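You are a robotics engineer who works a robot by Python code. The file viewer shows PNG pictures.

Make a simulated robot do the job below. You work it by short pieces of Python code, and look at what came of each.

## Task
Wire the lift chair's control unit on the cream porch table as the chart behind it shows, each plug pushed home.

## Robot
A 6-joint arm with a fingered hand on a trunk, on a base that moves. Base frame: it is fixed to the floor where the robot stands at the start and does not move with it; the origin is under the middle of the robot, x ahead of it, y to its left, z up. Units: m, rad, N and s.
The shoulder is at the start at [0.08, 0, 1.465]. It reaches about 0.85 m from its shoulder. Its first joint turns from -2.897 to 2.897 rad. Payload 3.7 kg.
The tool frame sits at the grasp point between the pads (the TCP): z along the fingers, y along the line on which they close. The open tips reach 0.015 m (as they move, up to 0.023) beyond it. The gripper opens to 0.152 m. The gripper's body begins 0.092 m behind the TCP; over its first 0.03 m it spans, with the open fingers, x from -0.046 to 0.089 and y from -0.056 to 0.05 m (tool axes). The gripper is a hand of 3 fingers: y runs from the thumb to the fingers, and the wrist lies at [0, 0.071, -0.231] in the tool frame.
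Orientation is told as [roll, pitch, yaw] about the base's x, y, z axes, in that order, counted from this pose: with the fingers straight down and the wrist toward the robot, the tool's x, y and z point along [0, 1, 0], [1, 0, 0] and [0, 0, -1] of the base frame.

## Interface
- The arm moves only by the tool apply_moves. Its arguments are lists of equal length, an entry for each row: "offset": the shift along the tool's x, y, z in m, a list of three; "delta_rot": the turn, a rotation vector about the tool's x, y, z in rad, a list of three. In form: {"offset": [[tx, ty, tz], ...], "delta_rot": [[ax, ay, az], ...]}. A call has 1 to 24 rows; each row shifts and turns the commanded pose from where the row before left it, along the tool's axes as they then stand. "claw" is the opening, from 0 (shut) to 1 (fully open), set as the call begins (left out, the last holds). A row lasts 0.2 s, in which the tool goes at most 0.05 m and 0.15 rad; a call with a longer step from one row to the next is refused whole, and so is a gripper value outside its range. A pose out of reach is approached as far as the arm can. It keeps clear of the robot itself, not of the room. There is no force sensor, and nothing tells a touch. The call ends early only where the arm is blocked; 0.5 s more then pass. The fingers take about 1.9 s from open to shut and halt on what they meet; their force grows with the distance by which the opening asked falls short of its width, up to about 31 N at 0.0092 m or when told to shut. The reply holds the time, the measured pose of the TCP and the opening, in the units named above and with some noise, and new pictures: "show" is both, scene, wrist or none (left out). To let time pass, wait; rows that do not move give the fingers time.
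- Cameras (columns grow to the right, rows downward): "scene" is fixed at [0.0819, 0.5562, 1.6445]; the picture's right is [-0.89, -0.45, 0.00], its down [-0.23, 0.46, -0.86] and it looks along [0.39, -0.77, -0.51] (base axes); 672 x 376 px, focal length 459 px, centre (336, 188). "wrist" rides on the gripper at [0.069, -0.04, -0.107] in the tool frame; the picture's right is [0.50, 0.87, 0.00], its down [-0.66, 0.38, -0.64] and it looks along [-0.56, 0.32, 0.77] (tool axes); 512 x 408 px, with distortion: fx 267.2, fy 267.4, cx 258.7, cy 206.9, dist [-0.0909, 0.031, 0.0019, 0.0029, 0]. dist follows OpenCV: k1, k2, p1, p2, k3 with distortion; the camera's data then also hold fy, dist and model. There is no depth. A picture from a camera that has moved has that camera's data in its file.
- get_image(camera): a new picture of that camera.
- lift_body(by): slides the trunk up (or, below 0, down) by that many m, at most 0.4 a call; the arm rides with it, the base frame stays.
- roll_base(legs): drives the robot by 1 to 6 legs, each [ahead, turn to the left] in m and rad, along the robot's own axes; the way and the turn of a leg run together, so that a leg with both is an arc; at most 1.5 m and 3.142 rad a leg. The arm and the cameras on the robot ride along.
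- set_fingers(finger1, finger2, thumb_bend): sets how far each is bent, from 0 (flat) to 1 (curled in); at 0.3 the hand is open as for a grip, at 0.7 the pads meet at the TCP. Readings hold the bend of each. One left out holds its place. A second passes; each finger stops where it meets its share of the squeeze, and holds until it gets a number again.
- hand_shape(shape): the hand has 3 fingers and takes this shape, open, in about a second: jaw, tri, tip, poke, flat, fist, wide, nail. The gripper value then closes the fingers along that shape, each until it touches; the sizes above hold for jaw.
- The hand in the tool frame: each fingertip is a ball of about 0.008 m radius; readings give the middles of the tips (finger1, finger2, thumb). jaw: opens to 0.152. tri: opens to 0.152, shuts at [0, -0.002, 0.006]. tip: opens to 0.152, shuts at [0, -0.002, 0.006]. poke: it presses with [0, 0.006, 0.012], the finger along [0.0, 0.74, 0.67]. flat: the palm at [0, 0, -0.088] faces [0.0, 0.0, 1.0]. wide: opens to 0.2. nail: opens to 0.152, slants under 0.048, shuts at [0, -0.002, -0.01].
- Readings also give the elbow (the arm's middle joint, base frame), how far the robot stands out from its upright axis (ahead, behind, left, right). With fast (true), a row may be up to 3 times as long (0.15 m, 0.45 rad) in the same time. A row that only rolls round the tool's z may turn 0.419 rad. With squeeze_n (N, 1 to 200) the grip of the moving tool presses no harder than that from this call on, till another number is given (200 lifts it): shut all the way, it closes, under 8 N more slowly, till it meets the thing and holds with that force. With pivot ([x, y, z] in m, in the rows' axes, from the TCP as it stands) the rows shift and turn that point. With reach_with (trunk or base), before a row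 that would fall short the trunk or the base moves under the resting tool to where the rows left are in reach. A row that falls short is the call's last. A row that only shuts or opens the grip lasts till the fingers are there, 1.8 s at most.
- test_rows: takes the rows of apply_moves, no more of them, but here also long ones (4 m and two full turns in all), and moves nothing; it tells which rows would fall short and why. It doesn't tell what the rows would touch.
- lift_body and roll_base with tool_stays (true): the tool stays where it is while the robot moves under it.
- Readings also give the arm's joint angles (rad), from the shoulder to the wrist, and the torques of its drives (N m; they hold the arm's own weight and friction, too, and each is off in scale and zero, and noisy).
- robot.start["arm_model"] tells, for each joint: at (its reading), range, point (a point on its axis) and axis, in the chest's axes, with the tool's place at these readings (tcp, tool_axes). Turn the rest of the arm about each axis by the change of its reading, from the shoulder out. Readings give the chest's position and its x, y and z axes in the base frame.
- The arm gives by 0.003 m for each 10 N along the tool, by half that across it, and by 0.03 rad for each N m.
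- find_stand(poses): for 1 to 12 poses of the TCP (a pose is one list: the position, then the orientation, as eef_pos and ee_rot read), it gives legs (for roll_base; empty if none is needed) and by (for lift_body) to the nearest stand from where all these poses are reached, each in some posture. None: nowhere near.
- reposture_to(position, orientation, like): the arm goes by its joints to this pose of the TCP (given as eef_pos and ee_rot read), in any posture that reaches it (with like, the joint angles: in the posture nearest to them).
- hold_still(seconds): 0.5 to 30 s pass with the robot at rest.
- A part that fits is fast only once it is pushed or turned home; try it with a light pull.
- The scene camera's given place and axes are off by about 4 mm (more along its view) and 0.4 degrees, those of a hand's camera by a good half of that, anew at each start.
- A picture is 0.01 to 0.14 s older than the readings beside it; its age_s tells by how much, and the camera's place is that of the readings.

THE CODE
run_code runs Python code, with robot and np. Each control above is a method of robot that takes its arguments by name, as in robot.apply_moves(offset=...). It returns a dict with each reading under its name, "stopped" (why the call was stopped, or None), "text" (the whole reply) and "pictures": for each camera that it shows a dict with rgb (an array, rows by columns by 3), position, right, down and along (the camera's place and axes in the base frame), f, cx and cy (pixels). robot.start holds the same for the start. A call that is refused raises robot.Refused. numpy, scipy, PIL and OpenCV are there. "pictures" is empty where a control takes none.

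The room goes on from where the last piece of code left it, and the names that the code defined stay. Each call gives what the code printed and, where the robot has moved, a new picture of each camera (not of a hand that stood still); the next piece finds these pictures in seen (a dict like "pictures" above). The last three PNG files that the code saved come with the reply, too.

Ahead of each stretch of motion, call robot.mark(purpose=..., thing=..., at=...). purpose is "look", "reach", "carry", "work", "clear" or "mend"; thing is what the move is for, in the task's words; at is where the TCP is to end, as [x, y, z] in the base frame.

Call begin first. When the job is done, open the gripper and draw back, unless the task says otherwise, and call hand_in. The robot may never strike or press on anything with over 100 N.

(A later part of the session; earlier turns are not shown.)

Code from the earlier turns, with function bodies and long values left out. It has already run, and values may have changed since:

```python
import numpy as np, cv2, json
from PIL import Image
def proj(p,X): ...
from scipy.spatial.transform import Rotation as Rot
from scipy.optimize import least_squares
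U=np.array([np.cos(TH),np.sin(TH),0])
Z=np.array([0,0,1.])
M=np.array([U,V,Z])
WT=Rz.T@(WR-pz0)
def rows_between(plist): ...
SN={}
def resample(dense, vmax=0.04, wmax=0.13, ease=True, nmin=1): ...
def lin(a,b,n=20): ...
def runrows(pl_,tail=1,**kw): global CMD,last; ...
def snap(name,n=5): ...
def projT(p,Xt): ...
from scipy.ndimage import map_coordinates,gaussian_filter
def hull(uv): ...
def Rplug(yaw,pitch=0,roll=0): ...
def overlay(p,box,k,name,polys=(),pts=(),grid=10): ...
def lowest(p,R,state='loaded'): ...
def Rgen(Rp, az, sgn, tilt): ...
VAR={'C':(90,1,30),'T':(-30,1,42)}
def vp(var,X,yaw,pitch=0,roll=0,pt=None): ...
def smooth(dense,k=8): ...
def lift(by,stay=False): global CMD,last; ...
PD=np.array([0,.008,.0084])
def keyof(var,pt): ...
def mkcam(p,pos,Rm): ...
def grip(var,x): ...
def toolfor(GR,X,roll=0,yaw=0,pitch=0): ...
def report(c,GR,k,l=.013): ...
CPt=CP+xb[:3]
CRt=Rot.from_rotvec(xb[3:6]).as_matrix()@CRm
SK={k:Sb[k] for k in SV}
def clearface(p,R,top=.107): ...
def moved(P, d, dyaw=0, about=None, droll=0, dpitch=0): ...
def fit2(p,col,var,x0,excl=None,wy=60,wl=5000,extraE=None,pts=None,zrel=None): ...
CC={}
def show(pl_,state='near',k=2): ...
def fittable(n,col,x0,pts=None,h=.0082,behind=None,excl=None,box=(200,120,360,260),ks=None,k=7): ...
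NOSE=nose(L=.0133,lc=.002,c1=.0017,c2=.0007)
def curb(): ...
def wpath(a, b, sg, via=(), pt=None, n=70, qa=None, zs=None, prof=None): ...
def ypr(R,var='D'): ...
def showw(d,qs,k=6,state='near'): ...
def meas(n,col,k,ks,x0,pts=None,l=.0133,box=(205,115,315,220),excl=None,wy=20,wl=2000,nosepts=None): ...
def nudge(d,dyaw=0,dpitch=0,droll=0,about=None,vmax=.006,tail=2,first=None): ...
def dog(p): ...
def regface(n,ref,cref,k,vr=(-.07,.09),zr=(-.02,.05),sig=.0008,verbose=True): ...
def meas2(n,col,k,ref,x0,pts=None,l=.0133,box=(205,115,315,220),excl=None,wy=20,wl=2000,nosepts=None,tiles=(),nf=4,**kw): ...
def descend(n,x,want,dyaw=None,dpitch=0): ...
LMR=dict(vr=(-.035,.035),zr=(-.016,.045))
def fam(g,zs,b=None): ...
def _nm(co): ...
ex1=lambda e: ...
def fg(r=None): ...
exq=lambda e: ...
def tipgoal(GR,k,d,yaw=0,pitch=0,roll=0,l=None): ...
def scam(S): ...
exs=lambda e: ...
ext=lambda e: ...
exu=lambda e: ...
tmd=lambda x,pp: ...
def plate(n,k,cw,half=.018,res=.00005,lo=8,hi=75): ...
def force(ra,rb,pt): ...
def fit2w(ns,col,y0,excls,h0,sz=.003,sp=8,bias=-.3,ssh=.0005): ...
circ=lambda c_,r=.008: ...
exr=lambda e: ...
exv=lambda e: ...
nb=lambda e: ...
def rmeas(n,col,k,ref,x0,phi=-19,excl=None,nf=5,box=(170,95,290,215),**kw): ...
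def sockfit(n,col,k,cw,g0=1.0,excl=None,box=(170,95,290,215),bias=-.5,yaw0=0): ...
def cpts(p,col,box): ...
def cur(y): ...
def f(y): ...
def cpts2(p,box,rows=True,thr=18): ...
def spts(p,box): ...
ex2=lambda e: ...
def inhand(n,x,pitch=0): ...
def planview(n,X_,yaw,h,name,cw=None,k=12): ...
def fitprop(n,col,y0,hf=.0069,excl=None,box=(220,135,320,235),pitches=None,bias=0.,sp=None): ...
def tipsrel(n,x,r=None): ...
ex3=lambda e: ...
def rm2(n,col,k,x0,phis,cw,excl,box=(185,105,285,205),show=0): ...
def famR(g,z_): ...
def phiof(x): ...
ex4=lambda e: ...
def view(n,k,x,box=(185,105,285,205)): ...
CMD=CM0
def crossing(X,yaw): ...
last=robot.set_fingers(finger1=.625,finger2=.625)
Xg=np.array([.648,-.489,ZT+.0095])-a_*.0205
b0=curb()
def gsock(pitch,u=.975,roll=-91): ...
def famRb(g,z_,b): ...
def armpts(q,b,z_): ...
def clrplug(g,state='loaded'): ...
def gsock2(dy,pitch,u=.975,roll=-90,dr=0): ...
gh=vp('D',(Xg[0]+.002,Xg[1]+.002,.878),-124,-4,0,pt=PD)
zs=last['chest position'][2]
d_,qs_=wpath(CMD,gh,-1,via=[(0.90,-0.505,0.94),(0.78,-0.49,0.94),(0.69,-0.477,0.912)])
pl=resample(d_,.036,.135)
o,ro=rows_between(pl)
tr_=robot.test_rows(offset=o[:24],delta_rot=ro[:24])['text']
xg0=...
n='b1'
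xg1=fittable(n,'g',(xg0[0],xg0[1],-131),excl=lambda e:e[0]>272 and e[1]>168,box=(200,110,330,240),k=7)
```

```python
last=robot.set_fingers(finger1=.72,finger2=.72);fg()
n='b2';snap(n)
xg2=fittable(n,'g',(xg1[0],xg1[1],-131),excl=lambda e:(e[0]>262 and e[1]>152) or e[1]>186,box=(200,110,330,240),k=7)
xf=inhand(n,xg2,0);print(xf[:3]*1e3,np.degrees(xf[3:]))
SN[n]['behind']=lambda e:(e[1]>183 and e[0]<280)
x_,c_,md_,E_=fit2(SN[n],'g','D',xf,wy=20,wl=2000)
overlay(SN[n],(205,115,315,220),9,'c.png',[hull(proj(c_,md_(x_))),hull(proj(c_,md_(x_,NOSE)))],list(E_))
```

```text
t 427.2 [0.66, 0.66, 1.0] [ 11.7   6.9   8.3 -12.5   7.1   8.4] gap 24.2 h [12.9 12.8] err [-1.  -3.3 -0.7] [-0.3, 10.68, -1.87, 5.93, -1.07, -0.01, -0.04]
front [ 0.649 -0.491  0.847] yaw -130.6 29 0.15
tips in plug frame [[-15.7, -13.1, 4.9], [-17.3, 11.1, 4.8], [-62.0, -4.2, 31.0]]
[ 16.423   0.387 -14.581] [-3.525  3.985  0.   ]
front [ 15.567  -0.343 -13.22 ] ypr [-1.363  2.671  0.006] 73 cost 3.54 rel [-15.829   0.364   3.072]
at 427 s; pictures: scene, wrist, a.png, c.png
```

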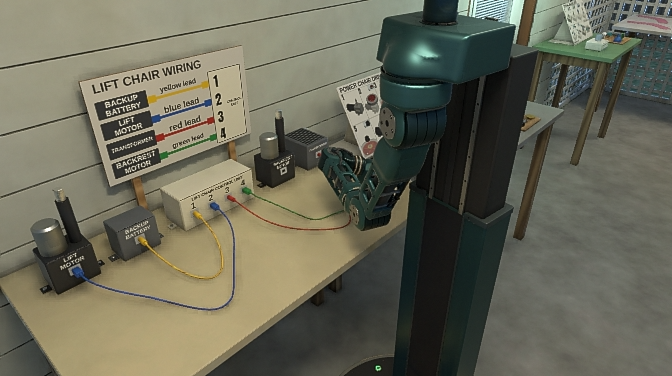

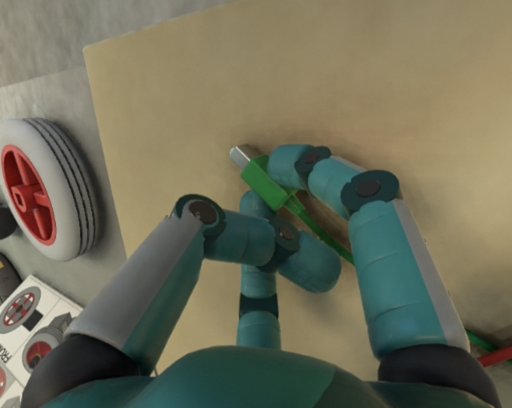

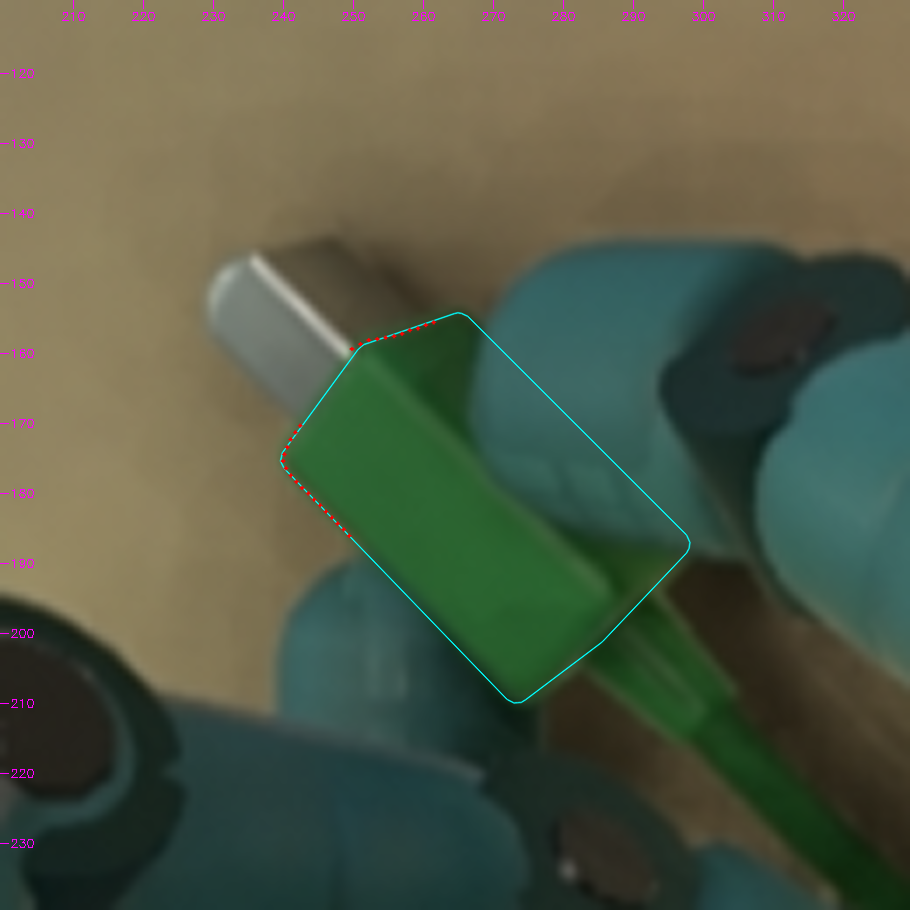

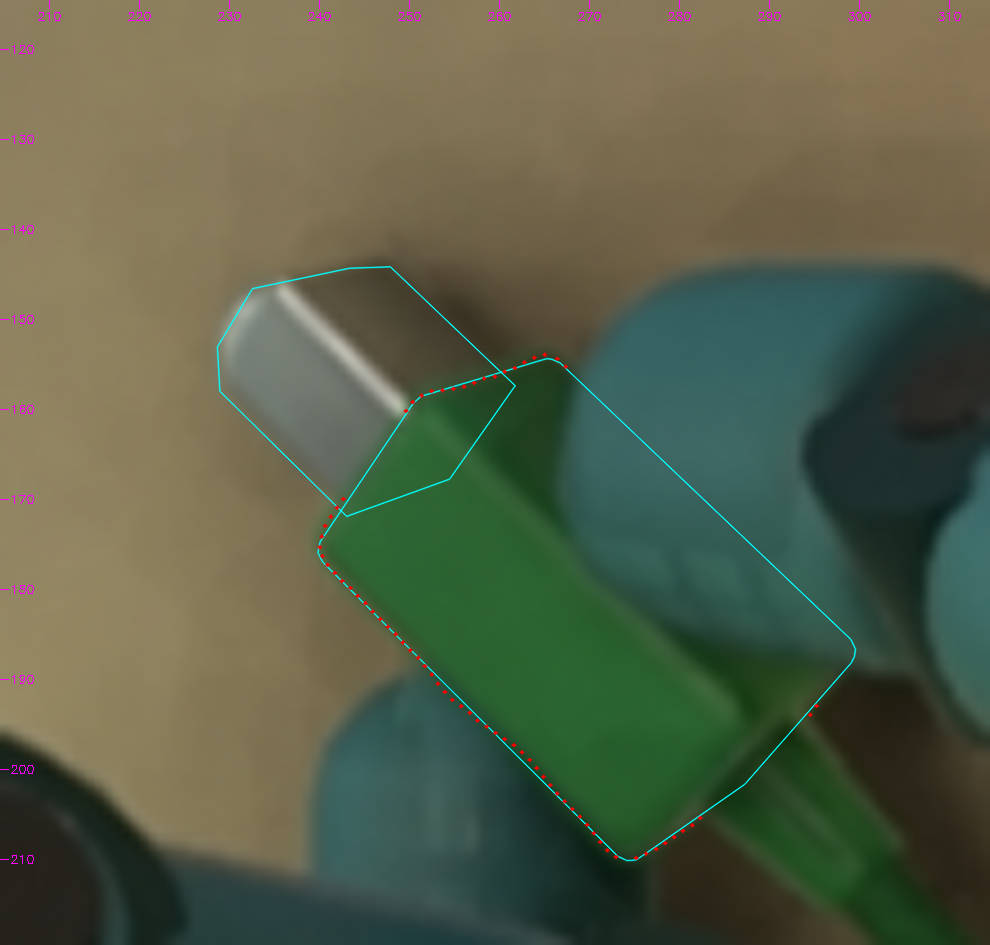

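```python
xf=(x_+xf)/2;xf[5]=x_[5];GRg=grip('D',xf);print(xf[:3]*1e3,np.degrees(xf[3:]))
gs=toolfor(GRg,SK['BM']+[-.0133-.016,.001,.004],roll=-90,yaw=0,pitch=-1);print(ypr(gs[1]),M@(gs[0]+gs[1]@PD),fam(gs,zs))
up=moved(CMD,(0.002,0.002,.02))
Pe=M@(gs[0]+gs[1]@PD)
d_,qs_=wpath(up,gs,-1,via=[(0.69,-0.46,0.912),(0.78,-0.415,0.945),(0.87,-0.365,0.94),(0.935,-0.343,0.912)])
showw(d_,qs_,5,'loaded')
for (p,R),q in list(zip(d_,qs_))[::8]+[(d_[-1],qs_[-1])]:
    print(np.round(M@(p+R@GRg[0]),3),np.round(M@R@GRg[1][:,0],2),'body',np.round(M@(p+R@[0,0,-.11]),3),'wrist',np.round(M@(p+R@WT),3),'elbow',np.round(armpts(q,curb(),zs)[3],3),clrplug((p,R)))
```

```text
[ 15.995   0.022 -13.901] [-2.444  3.328  0.006]
[ -3.3  -3.4 -90.1] [ 0.957 -0.338  0.894] ['L+ 0.72 [1.49 0.28 1.12 1.08 0.24 0.5 ]', 'R- 0.36 [ 1.49  0.28  1.12 -2.06 -0.24 -2.64]']
margin 0.14
[ 1.84  0.37  1.47 -1.35 -1.86 -1.78] [ 0.662 -0.471  0.872] [-127.   -4.    0.] {'f': 24, 'b': 97, 'c': 140, 'w': 122}
[ 1.78  0.29  1.65 -1.41 -1.74 -1.84] [ 0.675 -0.466  0.896] [-116.9   -0.3    3.7] {'f': 47, 'b': 115, 'c': 158, 'w': 141}
[ 1.71  0.24  1.72 -1.46 -1.63 -1.9 ] [ 0.692 -0.459  0.913] [-107.3    4.7    2.6] {'f': 65, 'b': 126, 'c': 173, 'w': 150}
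[ 1.65  0.21  1.73 -1.51 -1.51 -1.97] [ 0.711 -0.45   0.925] [-97.6   9.9  -1.4] {'f': 77, 'b': 132, 'c': 185, 'w': 154}
[ 1.58  0.19  1.72 -1.56 -1.39 -2.03] [ 0.734 -0.439  0.935] [-87.6  14.7  -7.2] {'f': 86, 'b': 131, 'c': 197, 'w': 146}
[ 1.53  0.17  1.69 -1.61 -1.27 -2.09] [ 0.758 -0.427  0.943] [-77.1  18.6 -14.8] {'f': 90, 'b': 127, 'c': 205, 'w': 134}
[ 1.49  0.17  1.65 -1.66 -1.16 -2.16] [ 0.781 -0.414  0.945] [-66.4  21.1 -24.1] {'f': 88, 'b': 117, 'c': 208, 'w': 119}
[ 1.46  0.16  1.59 -1.71 -1.04 -2.22] [ 0.804 -0.401  0.945] [-55.6  22.2 -34.1] {'f': 83, 'b': 105, 'c': 206, 'w': 102}
[ 1.43  0.16  1.54 -1.76 -0.92 -2.28] [ 0.827 -0.388  0.944] [-45.   21.8 -44.1] {'f': 75, 'b': 93, 'c': 202, 'w': 87}
[ 1.42  0.16  1.48 -1.81 -0.8  -2.34] [ 0.85  -0.375  0.942] [-35.3  20.2 -53.8] {'f': 67, 'b': 82, 'c': 195, 'w': 74}
[ 1.42  0.17  1.43 -1.86 -0.68 -2.41] [ 0.873 -0.364  0.94 ] [-26.7  17.5 -62.8] {'f': 59, 'b': 71, 'c': 186, 'w': 63}
[ 1.43  0.19  1.35 -1.91 -0.57 -2.47] [ 0.896 -0.355  0.933] [-19.2  13.3 -71.3] {'f': 49, 'b': 57, 'c': 172, 'w': 51}
[ 1.44  0.22  1.27 -1.97 -0.45 -2.53] [ 0.92  -0.347  0.921] [-12.7   7.9 -78.9] {'f': 35, 'b': 42, 'c': 151, 'w': 40}
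[ 1.46  0.25  1.19 -2.02 -0.33 -2.59] [ 0.941 -0.341  0.908] [ -7.2   1.9 -85.5] {'f': 22, 'b': 27, 'c': 130, 'w': 30}
[ 1.49  0.28  1.12 -2.06 -0.24 -2.64] [ 0.957 -0.338  0.894] [ -3.3  -3.4 -90.1] {'f': 10, 'b': 14, 'c': 109, 'w': 22}
[ 0.652 -0.484  0.868] [-0.64 -0.77 -0.01] body [ 0.698 -0.423  0.975] wrist [ 0.773 -0.322  1.035] elbow [ 0.534 -0.218  0.998] {'plug': 239, 'relief': 234}
[ 0.679 -0.478  0.906] [-0.4  -0.91  0.1 ] body [ 0.705 -0.394  1.002] wrist [ 0.749 -0.269  1.048] elbow [ 0.505 -0.191  0.982] {'plug': 241, 'relief': 235}
[ 0.714 -0.465  0.928] [-0.14 -0.96  0.25] body [ 0.728 -0.365  1.011] wrist [ 0.744 -0.229  1.037] elbow [ 0.492 -0.176  0.977] {'plug': 229, 'relief': 222}
[ 0.756 -0.446  0.944] [ 0.15 -0.92  0.37] body [ 0.758 -0.334  1.012] wrist [ 0.743 -0.195  1.02 ] elbow [ 0.485 -0.166  0.974] {'plug': 216, 'relief': 208}
[ 0.797 -0.425  0.949] [ 0.41 -0.8   0.44] body [ 0.787 -0.305  1.001] wrist [ 0.744 -0.172  0.995] elbow [ 0.481 -0.159  0.973] {'plug': 197, 'relief': 189}
[ 0.837 -0.4    0.948] [ 0.64 -0.63  0.44] body [ 0.813 -0.277  0.984] wrist [ 0.743 -0.157  0.97 ] elbow [ 0.479 -0.155  0.972] {'plug': 164, 'relief': 157}
[ 0.877 -0.378  0.945] [ 0.81 -0.44  0.38] body [ 0.837 -0.255  0.967] wrist [ 0.746 -0.151  0.95 ] elbow [ 0.483 -0.154  0.973] {'plug': 131, 'relief': 124}
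[ 0.916 -0.361  0.934] [ 0.93 -0.25  0.27] body [ 0.862 -0.242  0.945] wrist [ 0.753 -0.155  0.932] elbow [ 0.493 -0.155  0.976] {'plug': 97, 'relief': 91}
[ 0.954 -0.347  0.911] [ 0.99 -0.09  0.1 ] body [ 0.885 -0.236  0.917] wrist [ 0.763 -0.167  0.915] elbow [ 0.508 -0.159  0.981] {'plug': 59, 'relief': 52}
[ 0.974 -0.341  0.893] [ 1.   -0.   -0.02] body [ 0.897 -0.236  0.898] wrist [ 0.77  -0.177  0.906] elbow [ 0.519 -0.162  0.985] {'plug': 44, 'relief': 36}
at 427 s; pictures: none, as the robot has not moved
```

```python
pl=resample(lin(CMD,up,6)[:-1]+d_,.028,.115)
o,ro=rows_between(pl);print(len(o));tr_=robot.test_rows(offset=o[:24],delta_rot=ro[:24])['text'];print(tr_[:300])
if tr_.startswith('every') and len(o)<=24:
    robot.mark(purpose='carry',thing="green lead's plug to the BACKREST MOTOR socket",at=[float(v) for v in gs[0]])
    runrows(pl,tail=min(2,24-len(o)));fg()
    n='b3';snap(n)
    xf3,GRg,t3,cw=meas(n,'g','BM',('BM',),xf)
```

```text
26
every row is in reach
fingertips at the last pose, as now bent (base frame): [[0.818, -0.579, 0.92], [0.819, -0.578, 0.895], [0.784, -0.539, 0.908]]
at 427 s; pictures: scene, wrist
```

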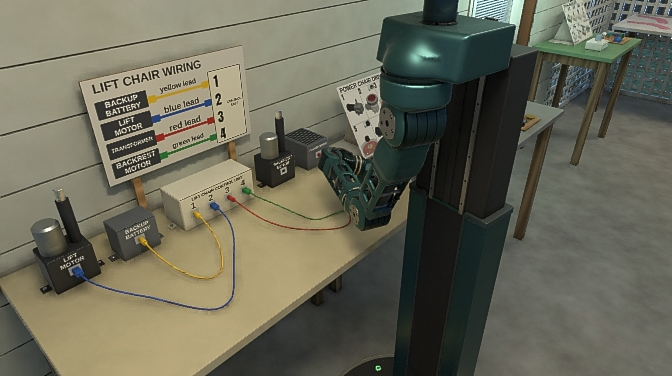

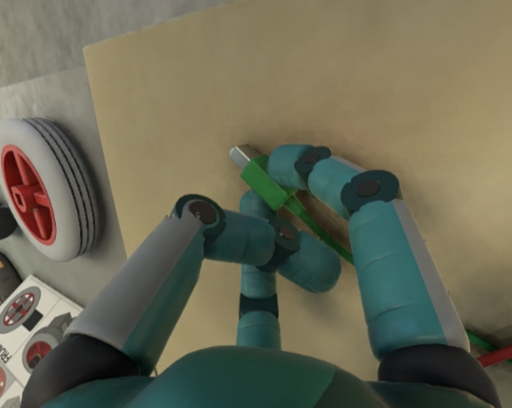

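```python
dd=d_[:67];gs1=dd[-1];print(np.round(M@(gs1[0]+gs1[1]@PD),3),ypr(gs1[1]))
pl=resample(lin(CMD,up,6)[:-1]+dd,.028,.125)
o,ro=rows_between(pl);print(len(o))
if len(o)<=23:
    robot.mark(purpose='carry',thing="green lead's plug to the BACKREST MOTOR socket",at=[float(v) for v in gs[0]])
    runrows(pl,tail=1);fg()
    n='b3';snap(n)
    xf3,GRg,t3,cw=meas(n,'g','BM',('BM',),xf,box=(180,95,315,220))
```

```text
[ 0.945 -0.34   0.905] [ -6.2   0.6 -86.7]
23
t 432.3 err mm(uvz) [ 0.8 -2.8 -1.8] rot deg [-0.13 -0.29 -0.11] q [1.475, 0.262, 0.0, 1.162, -2.059, -0.307, -2.573]
t 432.3 [0.66, 0.65, 1.0] [ 11.7   6.9   8.3 -12.7   8.2   9.1] gap 24.4 h [75.6 51.1] err [ 0.8 -2.8 -1.8] [-0.27, 10.6, -1.87, 7.5, -0.81, -0.51, -0.16]
front [ 16.007  -0.629 -13.517] ypr [-2.844  1.689 -0.649] 59 cost 4.34 rel [-16.569   0.275   2.506]
cam corr [-0.722 -0.537  0.061] [-0.007  0.014 -0.026] res 0.031245163795063036
front-sock [-41.622  -5.582  14.37 ] tip-sock [-28.396  -6.692  15.228] yaw,pitch,roll [ -4.799   3.699 -87.435]
at 432 s; pictures: scene, wrist, a.png
```

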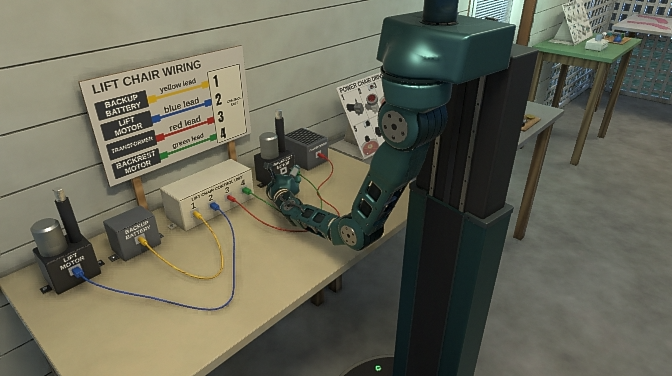

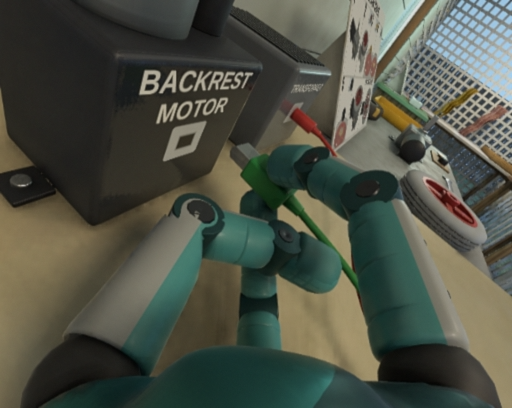

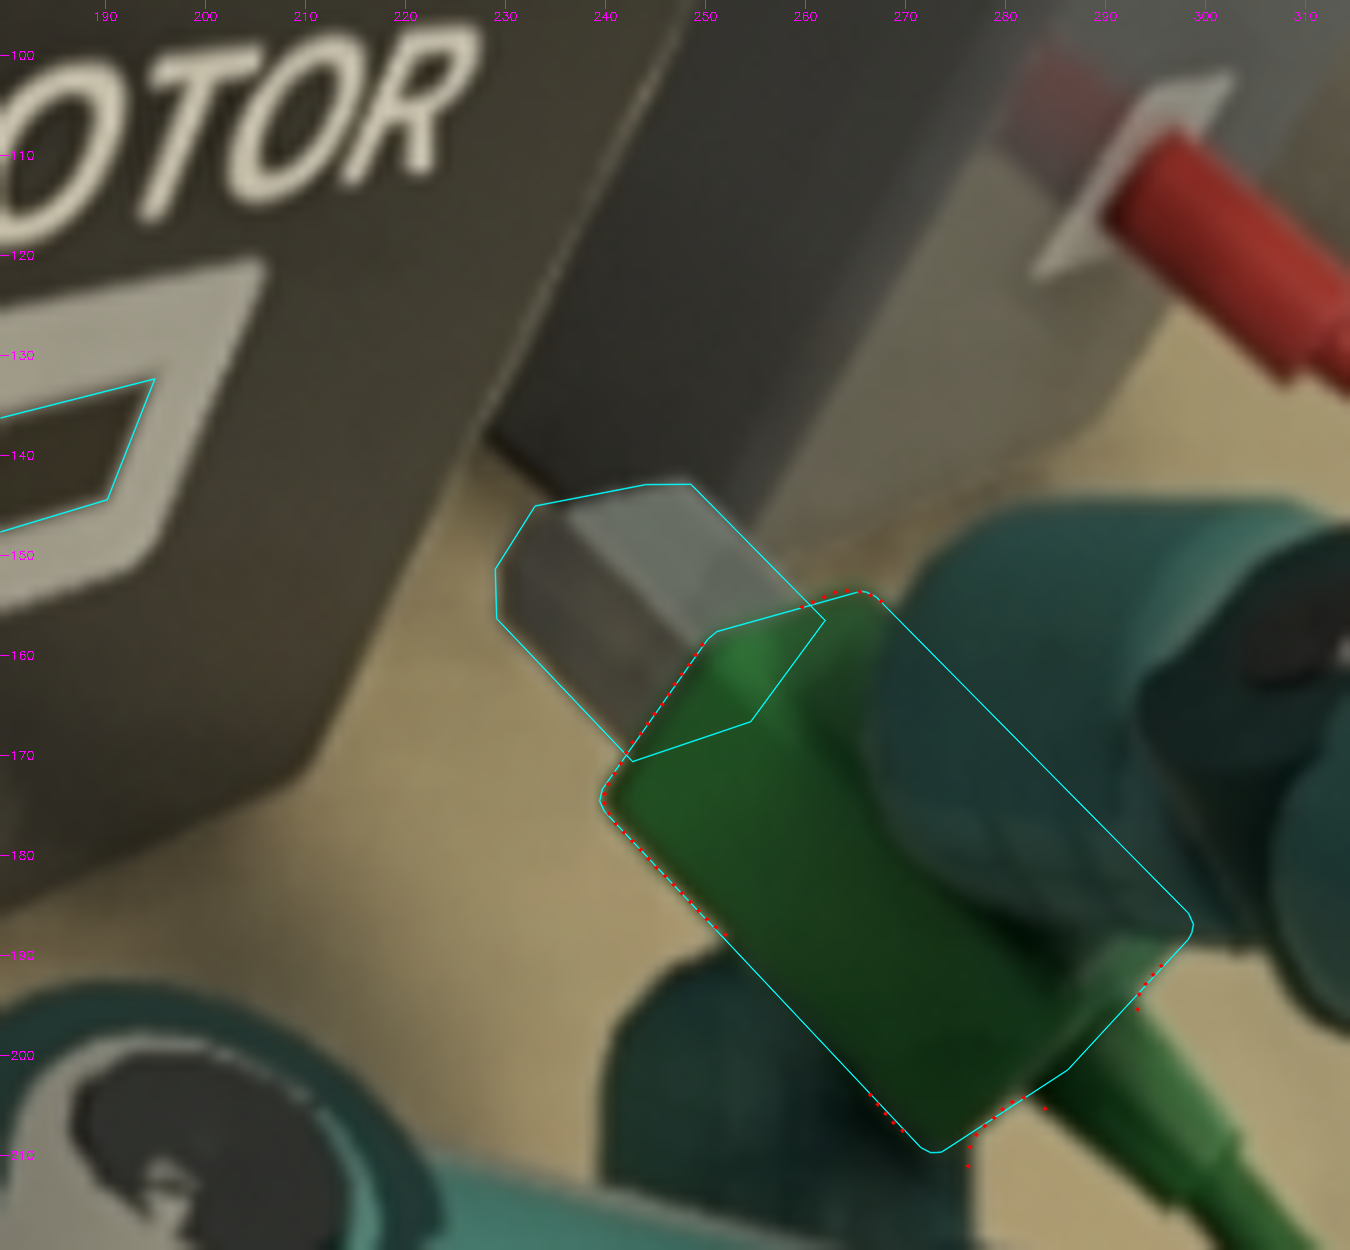

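```python
xf=xf3.copy();xf[4]=np.radians(2.3);xf[3]=np.radians(-2.7);xf[5]=np.radians(-.3);GRg=grip('D',xf)
def truepose(cw):
    Rt=np.array([cw['right'],cw['down'],cw['along']]).T@CRt.T;return cw['position']-Rt@CPt,Rt
tp_,tR_=truepose(CC['b3'])
gg=toolfor(GRg,SK['BM']+[-.0133-.004,.0003,.0008],roll=-90,yaw=0,pitch=-.5)
g=(gg[0]+(CMD[0]-tp_)*.7,gg[1]);print(ypr(g[1]),M@(g[0]+g[1]@PD),M@(CMD[0]-tp_)*1e3,fam(g,zs))
m_=(g[0]-U*.012+Z*.002,g[1])
pl=resample(smooth(lin(CMD,m_,10)+lin(m_,g,10)[1:],3),.008,.03);show(pl,'loaded')
r_hi=last
runrows(pl,tail=2)
n='b4'
xf4,GRg,t4,cw=meas2(n,'g','BM','b3',xf,box=(190,105,315,220),**LMR);fg();force(r_hi,last,WT)
```

```text
[ -2.3  -3.2 -89.7] [ 0.969 -0.337  0.892] [0.256 3.617 1.75 ] ['L+ 0.72 [1.49 0.32 1.05 0.91 0.24 0.67]', 'R- 0.53 [ 1.49  0.32  1.05 -2.23 -0.24 -2.47]']
margin 0.39403928187041437 8
[ 1.47  0.26  1.17 -2.03 -0.31 -2.61] [ 0.945 -0.34   0.905] {'f': 19, 'b': 23, 'c': 125, 'w': 28} {'fing': 9, 'thumb': 9, 'b': 9, 'c': 9, 'w': 9}
[ 1.48  0.26  1.16 -2.05 -0.28 -2.6 ] [ 0.949 -0.339  0.901] {'f': 16, 'b': 20, 'c': 120, 'w': 26} {'fing': 9, 'thumb': 9, 'b': 9, 'c': 9, 'w': 9}
[ 1.49  0.27  1.14 -2.09 -0.24 -2.59] [ 0.955 -0.338  0.896] {'f': 11, 'b': 15, 'c': 113, 'w': 24} {'fing': 9, 'thumb': 9, 'b': 9, 'c': 9, 'w': 9}
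[ 1.49  0.31  1.07 -2.2  -0.23 -2.5 ] [ 0.966 -0.337  0.892] {'f': 8, 'b': 12, 'c': 108, 'w': 21} {'fing': 9, 'thumb': 9, 'b': 9, 'c': 9, 'w': 9}
[ 1.49  0.32  1.05 -2.23 -0.24 -2.47] [ 0.969 -0.337  0.892] {'f': 7, 'b': 11, 'c': 107, 'w': 20} {'fing': 9, 'thumb': 9, 'b': 9, 'c': 9, 'w': 9}
max dq [0.005 0.023 0.    0.04  0.057 0.021 0.058]
t 434.3 err mm(uvz) [-0.  -3.5  0.4] rot deg [-0.18 -0.    0.12] q [1.499, 0.318, 0.0, 1.052, -2.258, -0.229, -2.44]
front [ 15.96   -0.682 -13.46 ] ypr [-2.427  2.276 -1.123] 62 cost 6.21 rel [-16.498   0.428   2.622]
reg corr [-0.132  0.088 -0.25 ] [ 0.049 -0.025 -0.029] 3610 rms 1.52
front-sock [-17.33   -1.002   1.891] tip-sock [-4.031 -0.978  1.724] yaw,pitch,roll [  0.104  -0.72  -90.929]
[-0.65, 11.24, -1.91, 7.44, -0.57, -0.69, -0.23] [[0.0117, 0.0069, 0.0083], [-0.0127, 0.0082, 0.0091]]
t 434.3 [0.66, 0.65, 1.0] [ 11.7   6.9   8.3 -12.7   8.2   9.1] gap 24.4 h [64.7 40.3] err [-0.  -3.5  0.4] [-0.65, 11.24, -1.91, 7.44, -0.57, -0.69, -0.23]
robot pushes with (u,v,z) [ 2.8  0.8 -1.2] +- [2.6 1.  1.9] resid [-0.    0.   -0.    0.24 -0.18 -0.07]
at 434 s; pictures: scene, wrist, a.png, c.png
```

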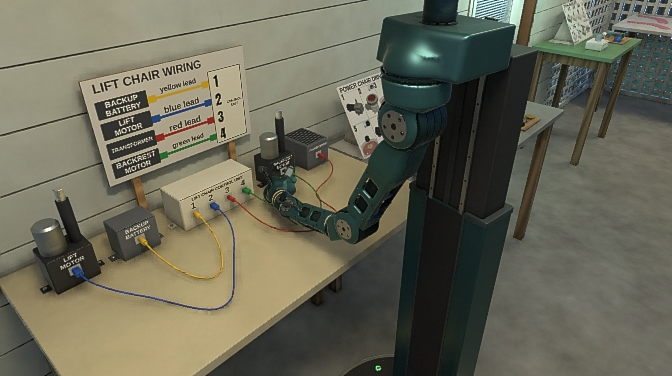

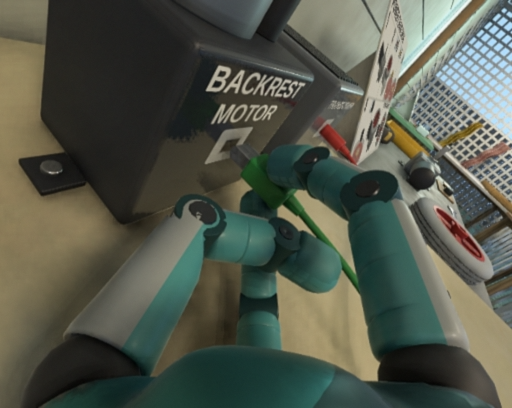

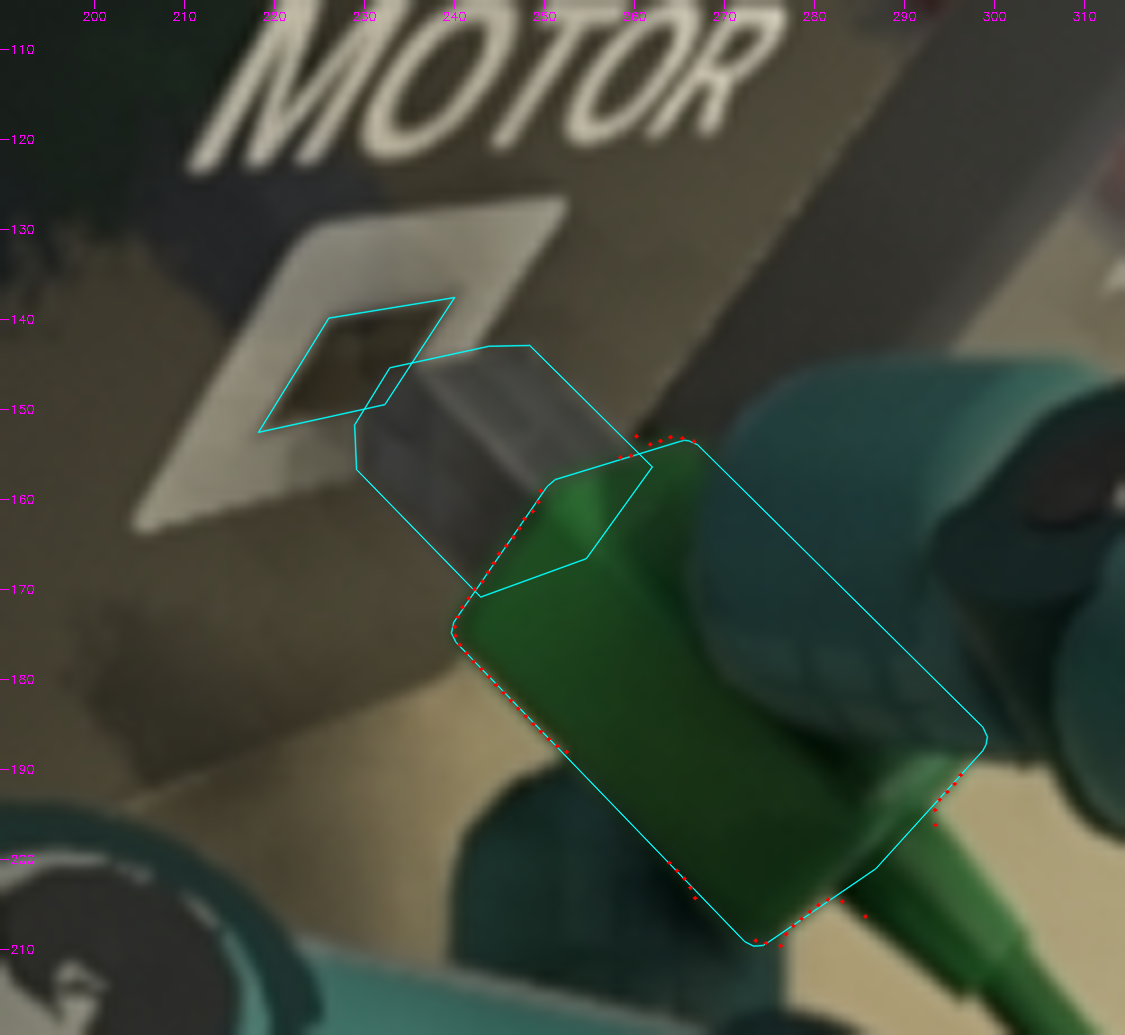

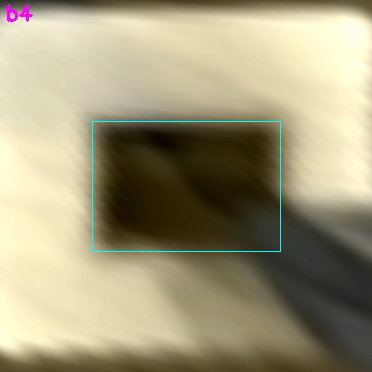

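```python
def facebig(n,k,res=.0002,vr=(.075,-.075),zr=(.055,-.06)):
    vv,zz=np.meshgrid(np.arange(vr[0],vr[1],-res),np.arange(zr[0],zr[1],-res));X=SK[k]+np.c_[0*vv.ravel(),vv.ravel(),zz.ravel()]
    uv=projT(CC[n],X).astype(np.float32);im=cv2.remap(SN[n]['rgb'],uv[:,0].reshape(vv.shape),uv[:,1].reshape(vv.shape),cv2.INTER_CUBIC)
    return im,vv[0],zz[:,0]
ims=[]
for n,k in(('m4','LM'),('b3','BM'),('b4','BM')):
    im,vs,zs_=facebig(n,k);g_=(im.astype(float).mean(2))
    def edge(prof,ax,lo,hi,sg):
        m=(ax>lo)&(ax<hi);d=np.gradient(cv2.GaussianBlur(prof[None],(0,0),2)[0])*sg;d=np.where(m,np.clip(d,0,None),0)**2;return round((d*ax).sum()/d.sum()*1e3,2)
    pv=g_[(zs_>.006)&(zs_<.010)].mean(0);pz=g_[:,(vs>.008)&(vs<.012)].mean(1)
    print(n,'plate v',edge(pv,vs,.010,.018,1),edge(pv,vs,-.018,-.010,-1),'z',edge(pz,zs_,.008,.0155,1),edge(pz,zs_,-.016,-.008,-1),np.round((M@CC[n]['position']-SK[k])*1e3))
    im=(255*np.clip(im/160.,0,1)**.6).astype(np.uint8).copy()
    for z_ in(-.0503,.0447): y=int((zs_[0]-z_)/.0002);cv2.line(im,(0,y),(750,y),(0,255,255),1)
    for v_ in np.arange(-.07,.071,.01): x1=int((vs[0]-v_)/.0002);cv2.line(im,(x1,250),(x1,300),(255,0,255),1)
    ims.append(im)
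Image.fromarray(np.vstack([np.hstack(ims[:2]),np.hstack([ims[2],ims[2]*0])])).save('a.png')
```

```text
m4 plate v 14.26 -13.78 z 12.16 -11.77 [-100.  120.   70.]
b3 plate v 14.56 -13.79 z 12.45 -11.75 [-80. 117.  88.]
b4 plate v 14.62 -13.75 z 12.39 -11.79 [-59. 122.  72.]
at 434 s; pictures: a.png
```

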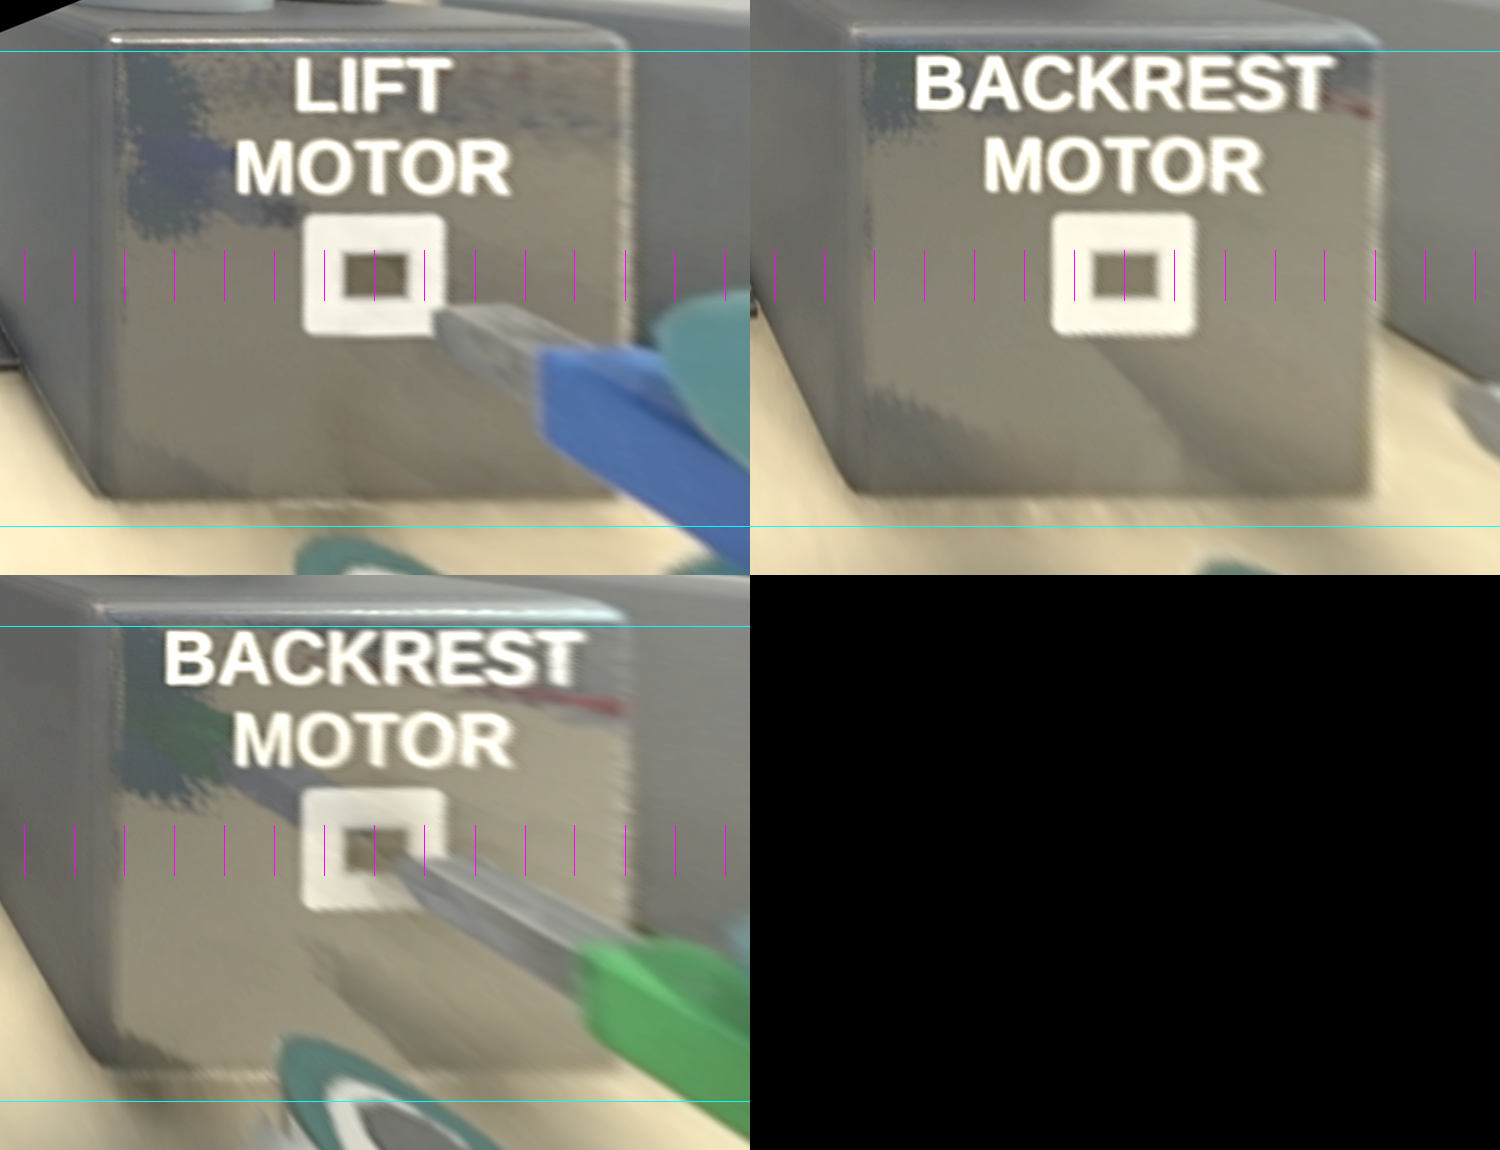

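```python
def shiftcam(cw,d):
    c2=dict(cw);c2['position']=cw['position']+M.T@d;return c2
def regfree(n,ref,kref,k,c0,vr=(-.032,.032),zr=(-.0,.030),sig=.005):
    cref=shiftcam(CC[ref],SK[k]-SK[kref]);R0=np.array([c0['right'],c0['down'],c0['along']]).T
    mk=lambda d:mkcam(c0,c0['position']+d[:3],Rot.from_rotvec(d[3:]).as_matrix()@R0)
    vv,zz=np.meshgrid(np.arange(*vr,.0004),np.arange(*zr,.0004));X=SK[k]+np.c_[0*vv.ravel(),vv.ravel(),zz.ravel()]
    D0,D1=dog(SN[ref]),dog(SN[n]);smp=lambda D,u_:map_coordinates(D,[u_[:,1],u_[:,0]],order=1)
    a=smp(D0,projT(cref,X))
    f=lambda d:np.r_[(smp(D1,projT(mk(d[:6]),X))*(1+d[6])-a)/.04*np.sqrt(200/len(X)),d[:3]/sig,d[3:6]/.0015,d[6]]
    o=least_squares(f,np.zeros(7),x_scale=[.001]*6+[.1],loss='soft_l1',f_scale=1.)
    print(n,'vs',ref,'corr',np.round(M@o.x[:3]*1e3,2),np.round(np.degrees(o.x[3:6]),2),'rms',round(float(np.sqrt((o.fun[:-7]**2).sum()/200)),2));return mk(o.x[:6])
for ref in('m4','m5','m6'):
    for n in('b3','b4'): regfree(n,ref,'LM','BM',CC[n],zr=(.004,.030))
for n in('m5','m6'): regfree(n,'m4','LM','LM',CC[n],zr=(.004,.030))
regfree('b4','b3','BM','BM',CC['b4'],zr=(.004,.045))
# how the earlier successful entries looked
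for n,k in(('m5','LM'),('m6','LM'),('k4','2'),('k5','2')):
    p=SN[n];x_,c_,md_,E_=fit2(p,'b','D',xf*[1,1,1,0,1,0]+[0,0,0,0,-.2,0],wy=20,wl=2000);print(n,end=' ');report(CC[n],grip('D',x_),k,.0133)
```

```text
b3 vs m4 corr [ 0.49 -1.15 -1.19] [-0.06 -0.05  0.06] rms 0.85
b4 vs m4 corr [ 0.29 -1.3  -1.03] [-0.04 -0.08  0.09] rms 1.44
b3 vs m5 corr [ 0.41 -1.   -1.16] [-0.08 -0.04  0.07] rms 0.98
b4 vs m5 corr [ 0.14 -1.1  -0.96] [-0.05 -0.07  0.11] rms 1.34
b3 vs m6 corr [ 0.63 -1.11 -1.46] [-0.13 -0.1   0.  ] rms 1.05
b4 vs m6 corr [ 0.46 -1.39 -1.33] [-0.12 -0.15  0.02] rms 1.31
m5 vs m4 corr [ 0.04 -0.11 -0.02] [ 0.   -0.    0.01] rms 0.82
m6 vs m4 corr [-0.59  0.11  0.39] [0.08 0.04 0.16] rms 0.95
b4 vs b3 corr [ 0.02 -0.06  0.03] [ 0.02 -0.    0.  ] rms 1.51
front [ 17.628  -0.404 -18.289] ypr [ 0.218 -8.531  0.23 ] 76 cost 4.97 rel [-18.845   0.138   3.834]
m5 front-sock [-15.059   0.732  -0.862] tip-sock [-1.762  0.853 -1.085] yaw,pitch,roll [  0.521  -0.963 -90.865]
front [ 17.635  -0.383 -18.303] ypr [ 0.139 -8.322  0.25 ] 76 cost 4.75 rel [-18.839   0.094   3.916]
m6 front-sock [-13.672  -0.18    0.793] tip-sock [-0.375 -0.008  0.583] yaw,pitch,roll [  0.742  -0.903 -90.82 ]
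front [ 17.223   0.19  -15.412] ypr [ 0.624 -4.432  0.679] 76 cost 3.65 rel [-18.387  -0.154   3.314]
k4 front-sock [-15.978  -0.227   0.766] tip-sock [-2.68  -0.245  0.544] yaw,pitch,roll [ -0.077  -0.957 -90.404]
front [ 17.188   0.169 -15.412] ypr [ 0.619 -4.729  0.483] 79 cost 4.82 rel [-18.368  -0.147   3.221]
k5 front-sock [-13.221   0.565   1.043] tip-sock [0.076 0.482 0.808] yaw,pitch,roll [ -0.355  -1.011 -90.604]
at 434 s; pictures: none, as the robot has not moved
```

```python
CC['b3']=regfree('b3','m5','LM','BM',CC['b3'],zr=(.004,.030))
CC['b4']=regface('b4','b3',CC['b3'],'BM',sig=.002,**LMR)
t4=report(CC['b4'],GRg,'BM',.0133)*1e3
robot.mark(purpose='work',thing="push the green plug into the BACKREST MOTOR socket",at=[float(v) for v in CMD[0]+U*.012])
r_free=last
d=np.array([-1.2,.1,.5])-t4;print(d)
nudge(d,first=(d[0]*.3,d[1],d[2]),vmax=.002)
n='b5'
xf5,GRg,t5,cw=meas2(n,'g','BM','b3',xf,box=(190,105,315,220),tiles=('b4',),sig=.002,**LMR);fg()
```

```text
b3 vs m5 corr [ 0.41 -1.   -1.16] [-0.08 -0.04  0.07] rms 0.98
reg corr [ 0.29  -1.008 -1.265] [-0.009 -0.033 -0.003] 3615 rms 1.54
front-sock [-16.821  -2.145   1.011] tip-sock [-3.522 -2.115  0.85 ] yaw,pitch,roll [  0.13   -0.697 -90.983]
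[ 2.322  2.215 -0.35 ]
t 435.2 err mm(uvz) [ 1.3 -4.  -1. ] rot deg [-0.18 -0.    0.12] q [1.494, 0.33, 0.0, 1.026, -2.283, -0.239, -2.414]
front [ 16.032  -0.505 -13.621] ypr [-2.195  2.062 -0.484] 57 cost 4.04 rel [-16.565   0.344   2.718]
reg corr [-0.405 -1.479 -0.783] [-0.023 -0.061  0.017] 3297 rms 1.81
front-sock [-13.549  -0.551  -0.364] tip-sock [-0.251 -0.566 -0.589] yaw,pitch,roll [ -0.065  -0.97  -90.293]
[-0.42, 11.67, -1.85, 7.35, -0.58, -0.76, -0.23] [[0.0117, 0.0069, 0.0083], [-0.0127, 0.0082, 0.0091]]
t 435.2 [0.66, 0.65, 1.0] [ 11.7   6.9   8.3 -12.7   8.2   9.1] gap 24.4 h [63.  38.6] err [ 1.3 -4.  -1. ] [-0.42, 11.67, -1.85, 7.35, -0.58, -0.76, -0.23]
at 435 s; pictures: scene, wrist, a.png, c.png
```

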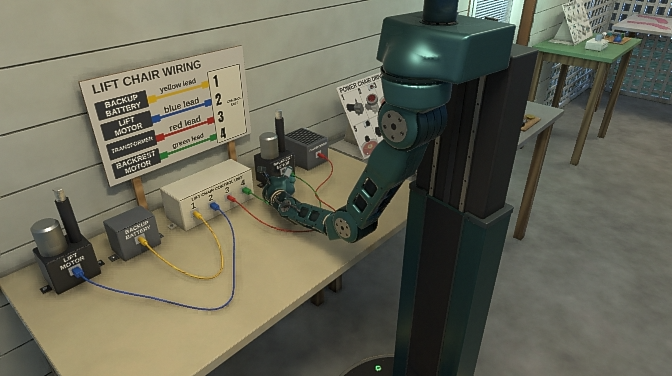

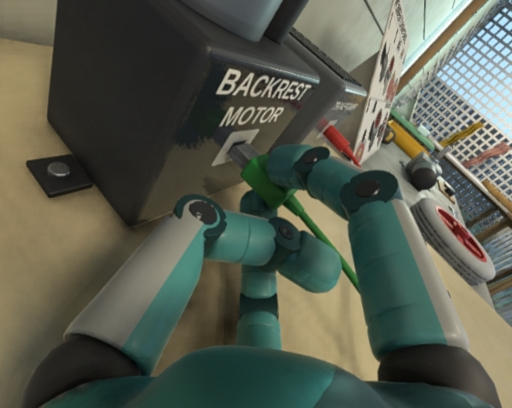

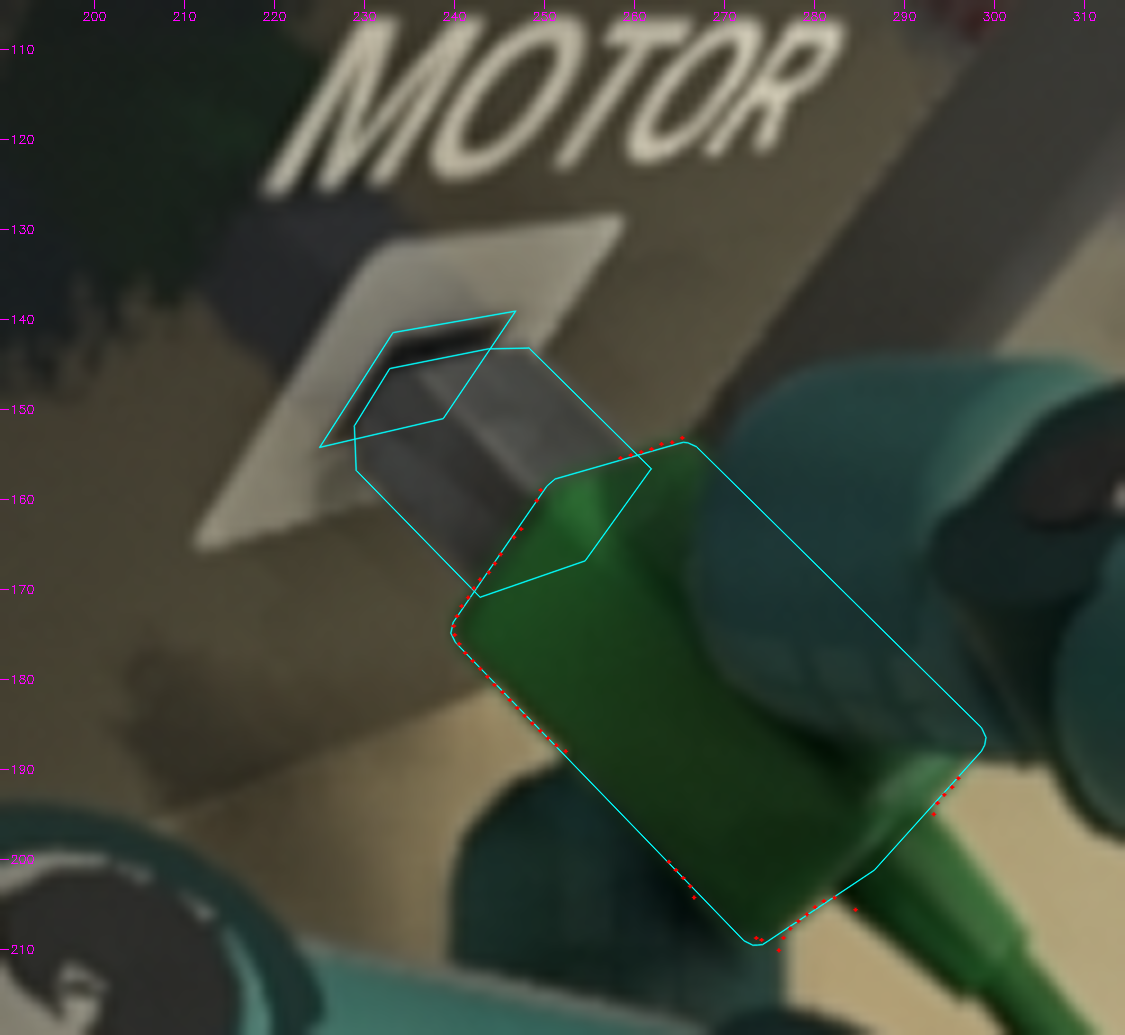

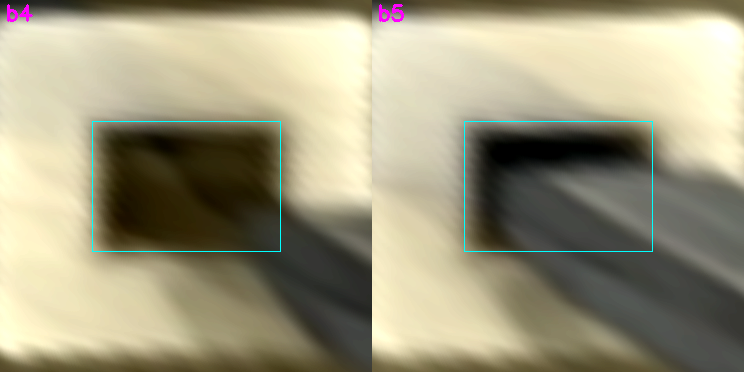

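```python
nudge((4.5,.7,1.0),first=(.2,.7,1.0),vmax=.0015)
n='b6'
xf6,GRg,t6,cw=meas2(n,'g','BM','b3',xf,box=(190,105,315,220),tiles=('b5',),sig=.002,**LMR);fg();force(r_free,last,GRg[0])
```

```text
t 436.7 err mm(uvz) [-1.2 -3.2 -0.3] rot deg [-0.18 -0.    0.12] q [1.489, 0.34, 0.0, 1.018, -2.267, -0.241, -2.429]
front [ 15.788   0.06  -14.098] ypr [-0.486 -0.627 -0.323] 63 cost 4.99 rel [-16.412   0.288   2.416]
reg corr [ 0.417 -0.579 -1.86 ] [-0.003 -0.042  0.036] 2977 rms 2.12
front-sock [-11.157   0.59    0.19 ] tip-sock [ 2.113 -0.046 -0.433] yaw,pitch,roll [ -2.742  -2.681 -90.16 ]
[-0.49, 12.5, -1.88, 7.96, -0.76, -0.73, -0.33] [[0.0117, 0.0069, 0.0083], [-0.0127, 0.0082, 0.0091]]
t 436.7 [0.66, 0.65, 1.0] [ 11.7   6.9   8.3 -12.7   8.2   9.1] gap 24.4 h [64.7 40.3] err [-1.2 -3.2 -0.3] [-0.49, 12.5, -1.88, 7.96, -0.76, -0.73, -0.33]
robot pushes with (u,v,z) [ 1.8 -0.8  0.8] +- [1.1 0.8 0.4] resid [ 0.04 -0.01 -0.05 -0.04  0.01 -0.  ]
at 437 s; pictures: scene, wrist, a.png, c.png
```

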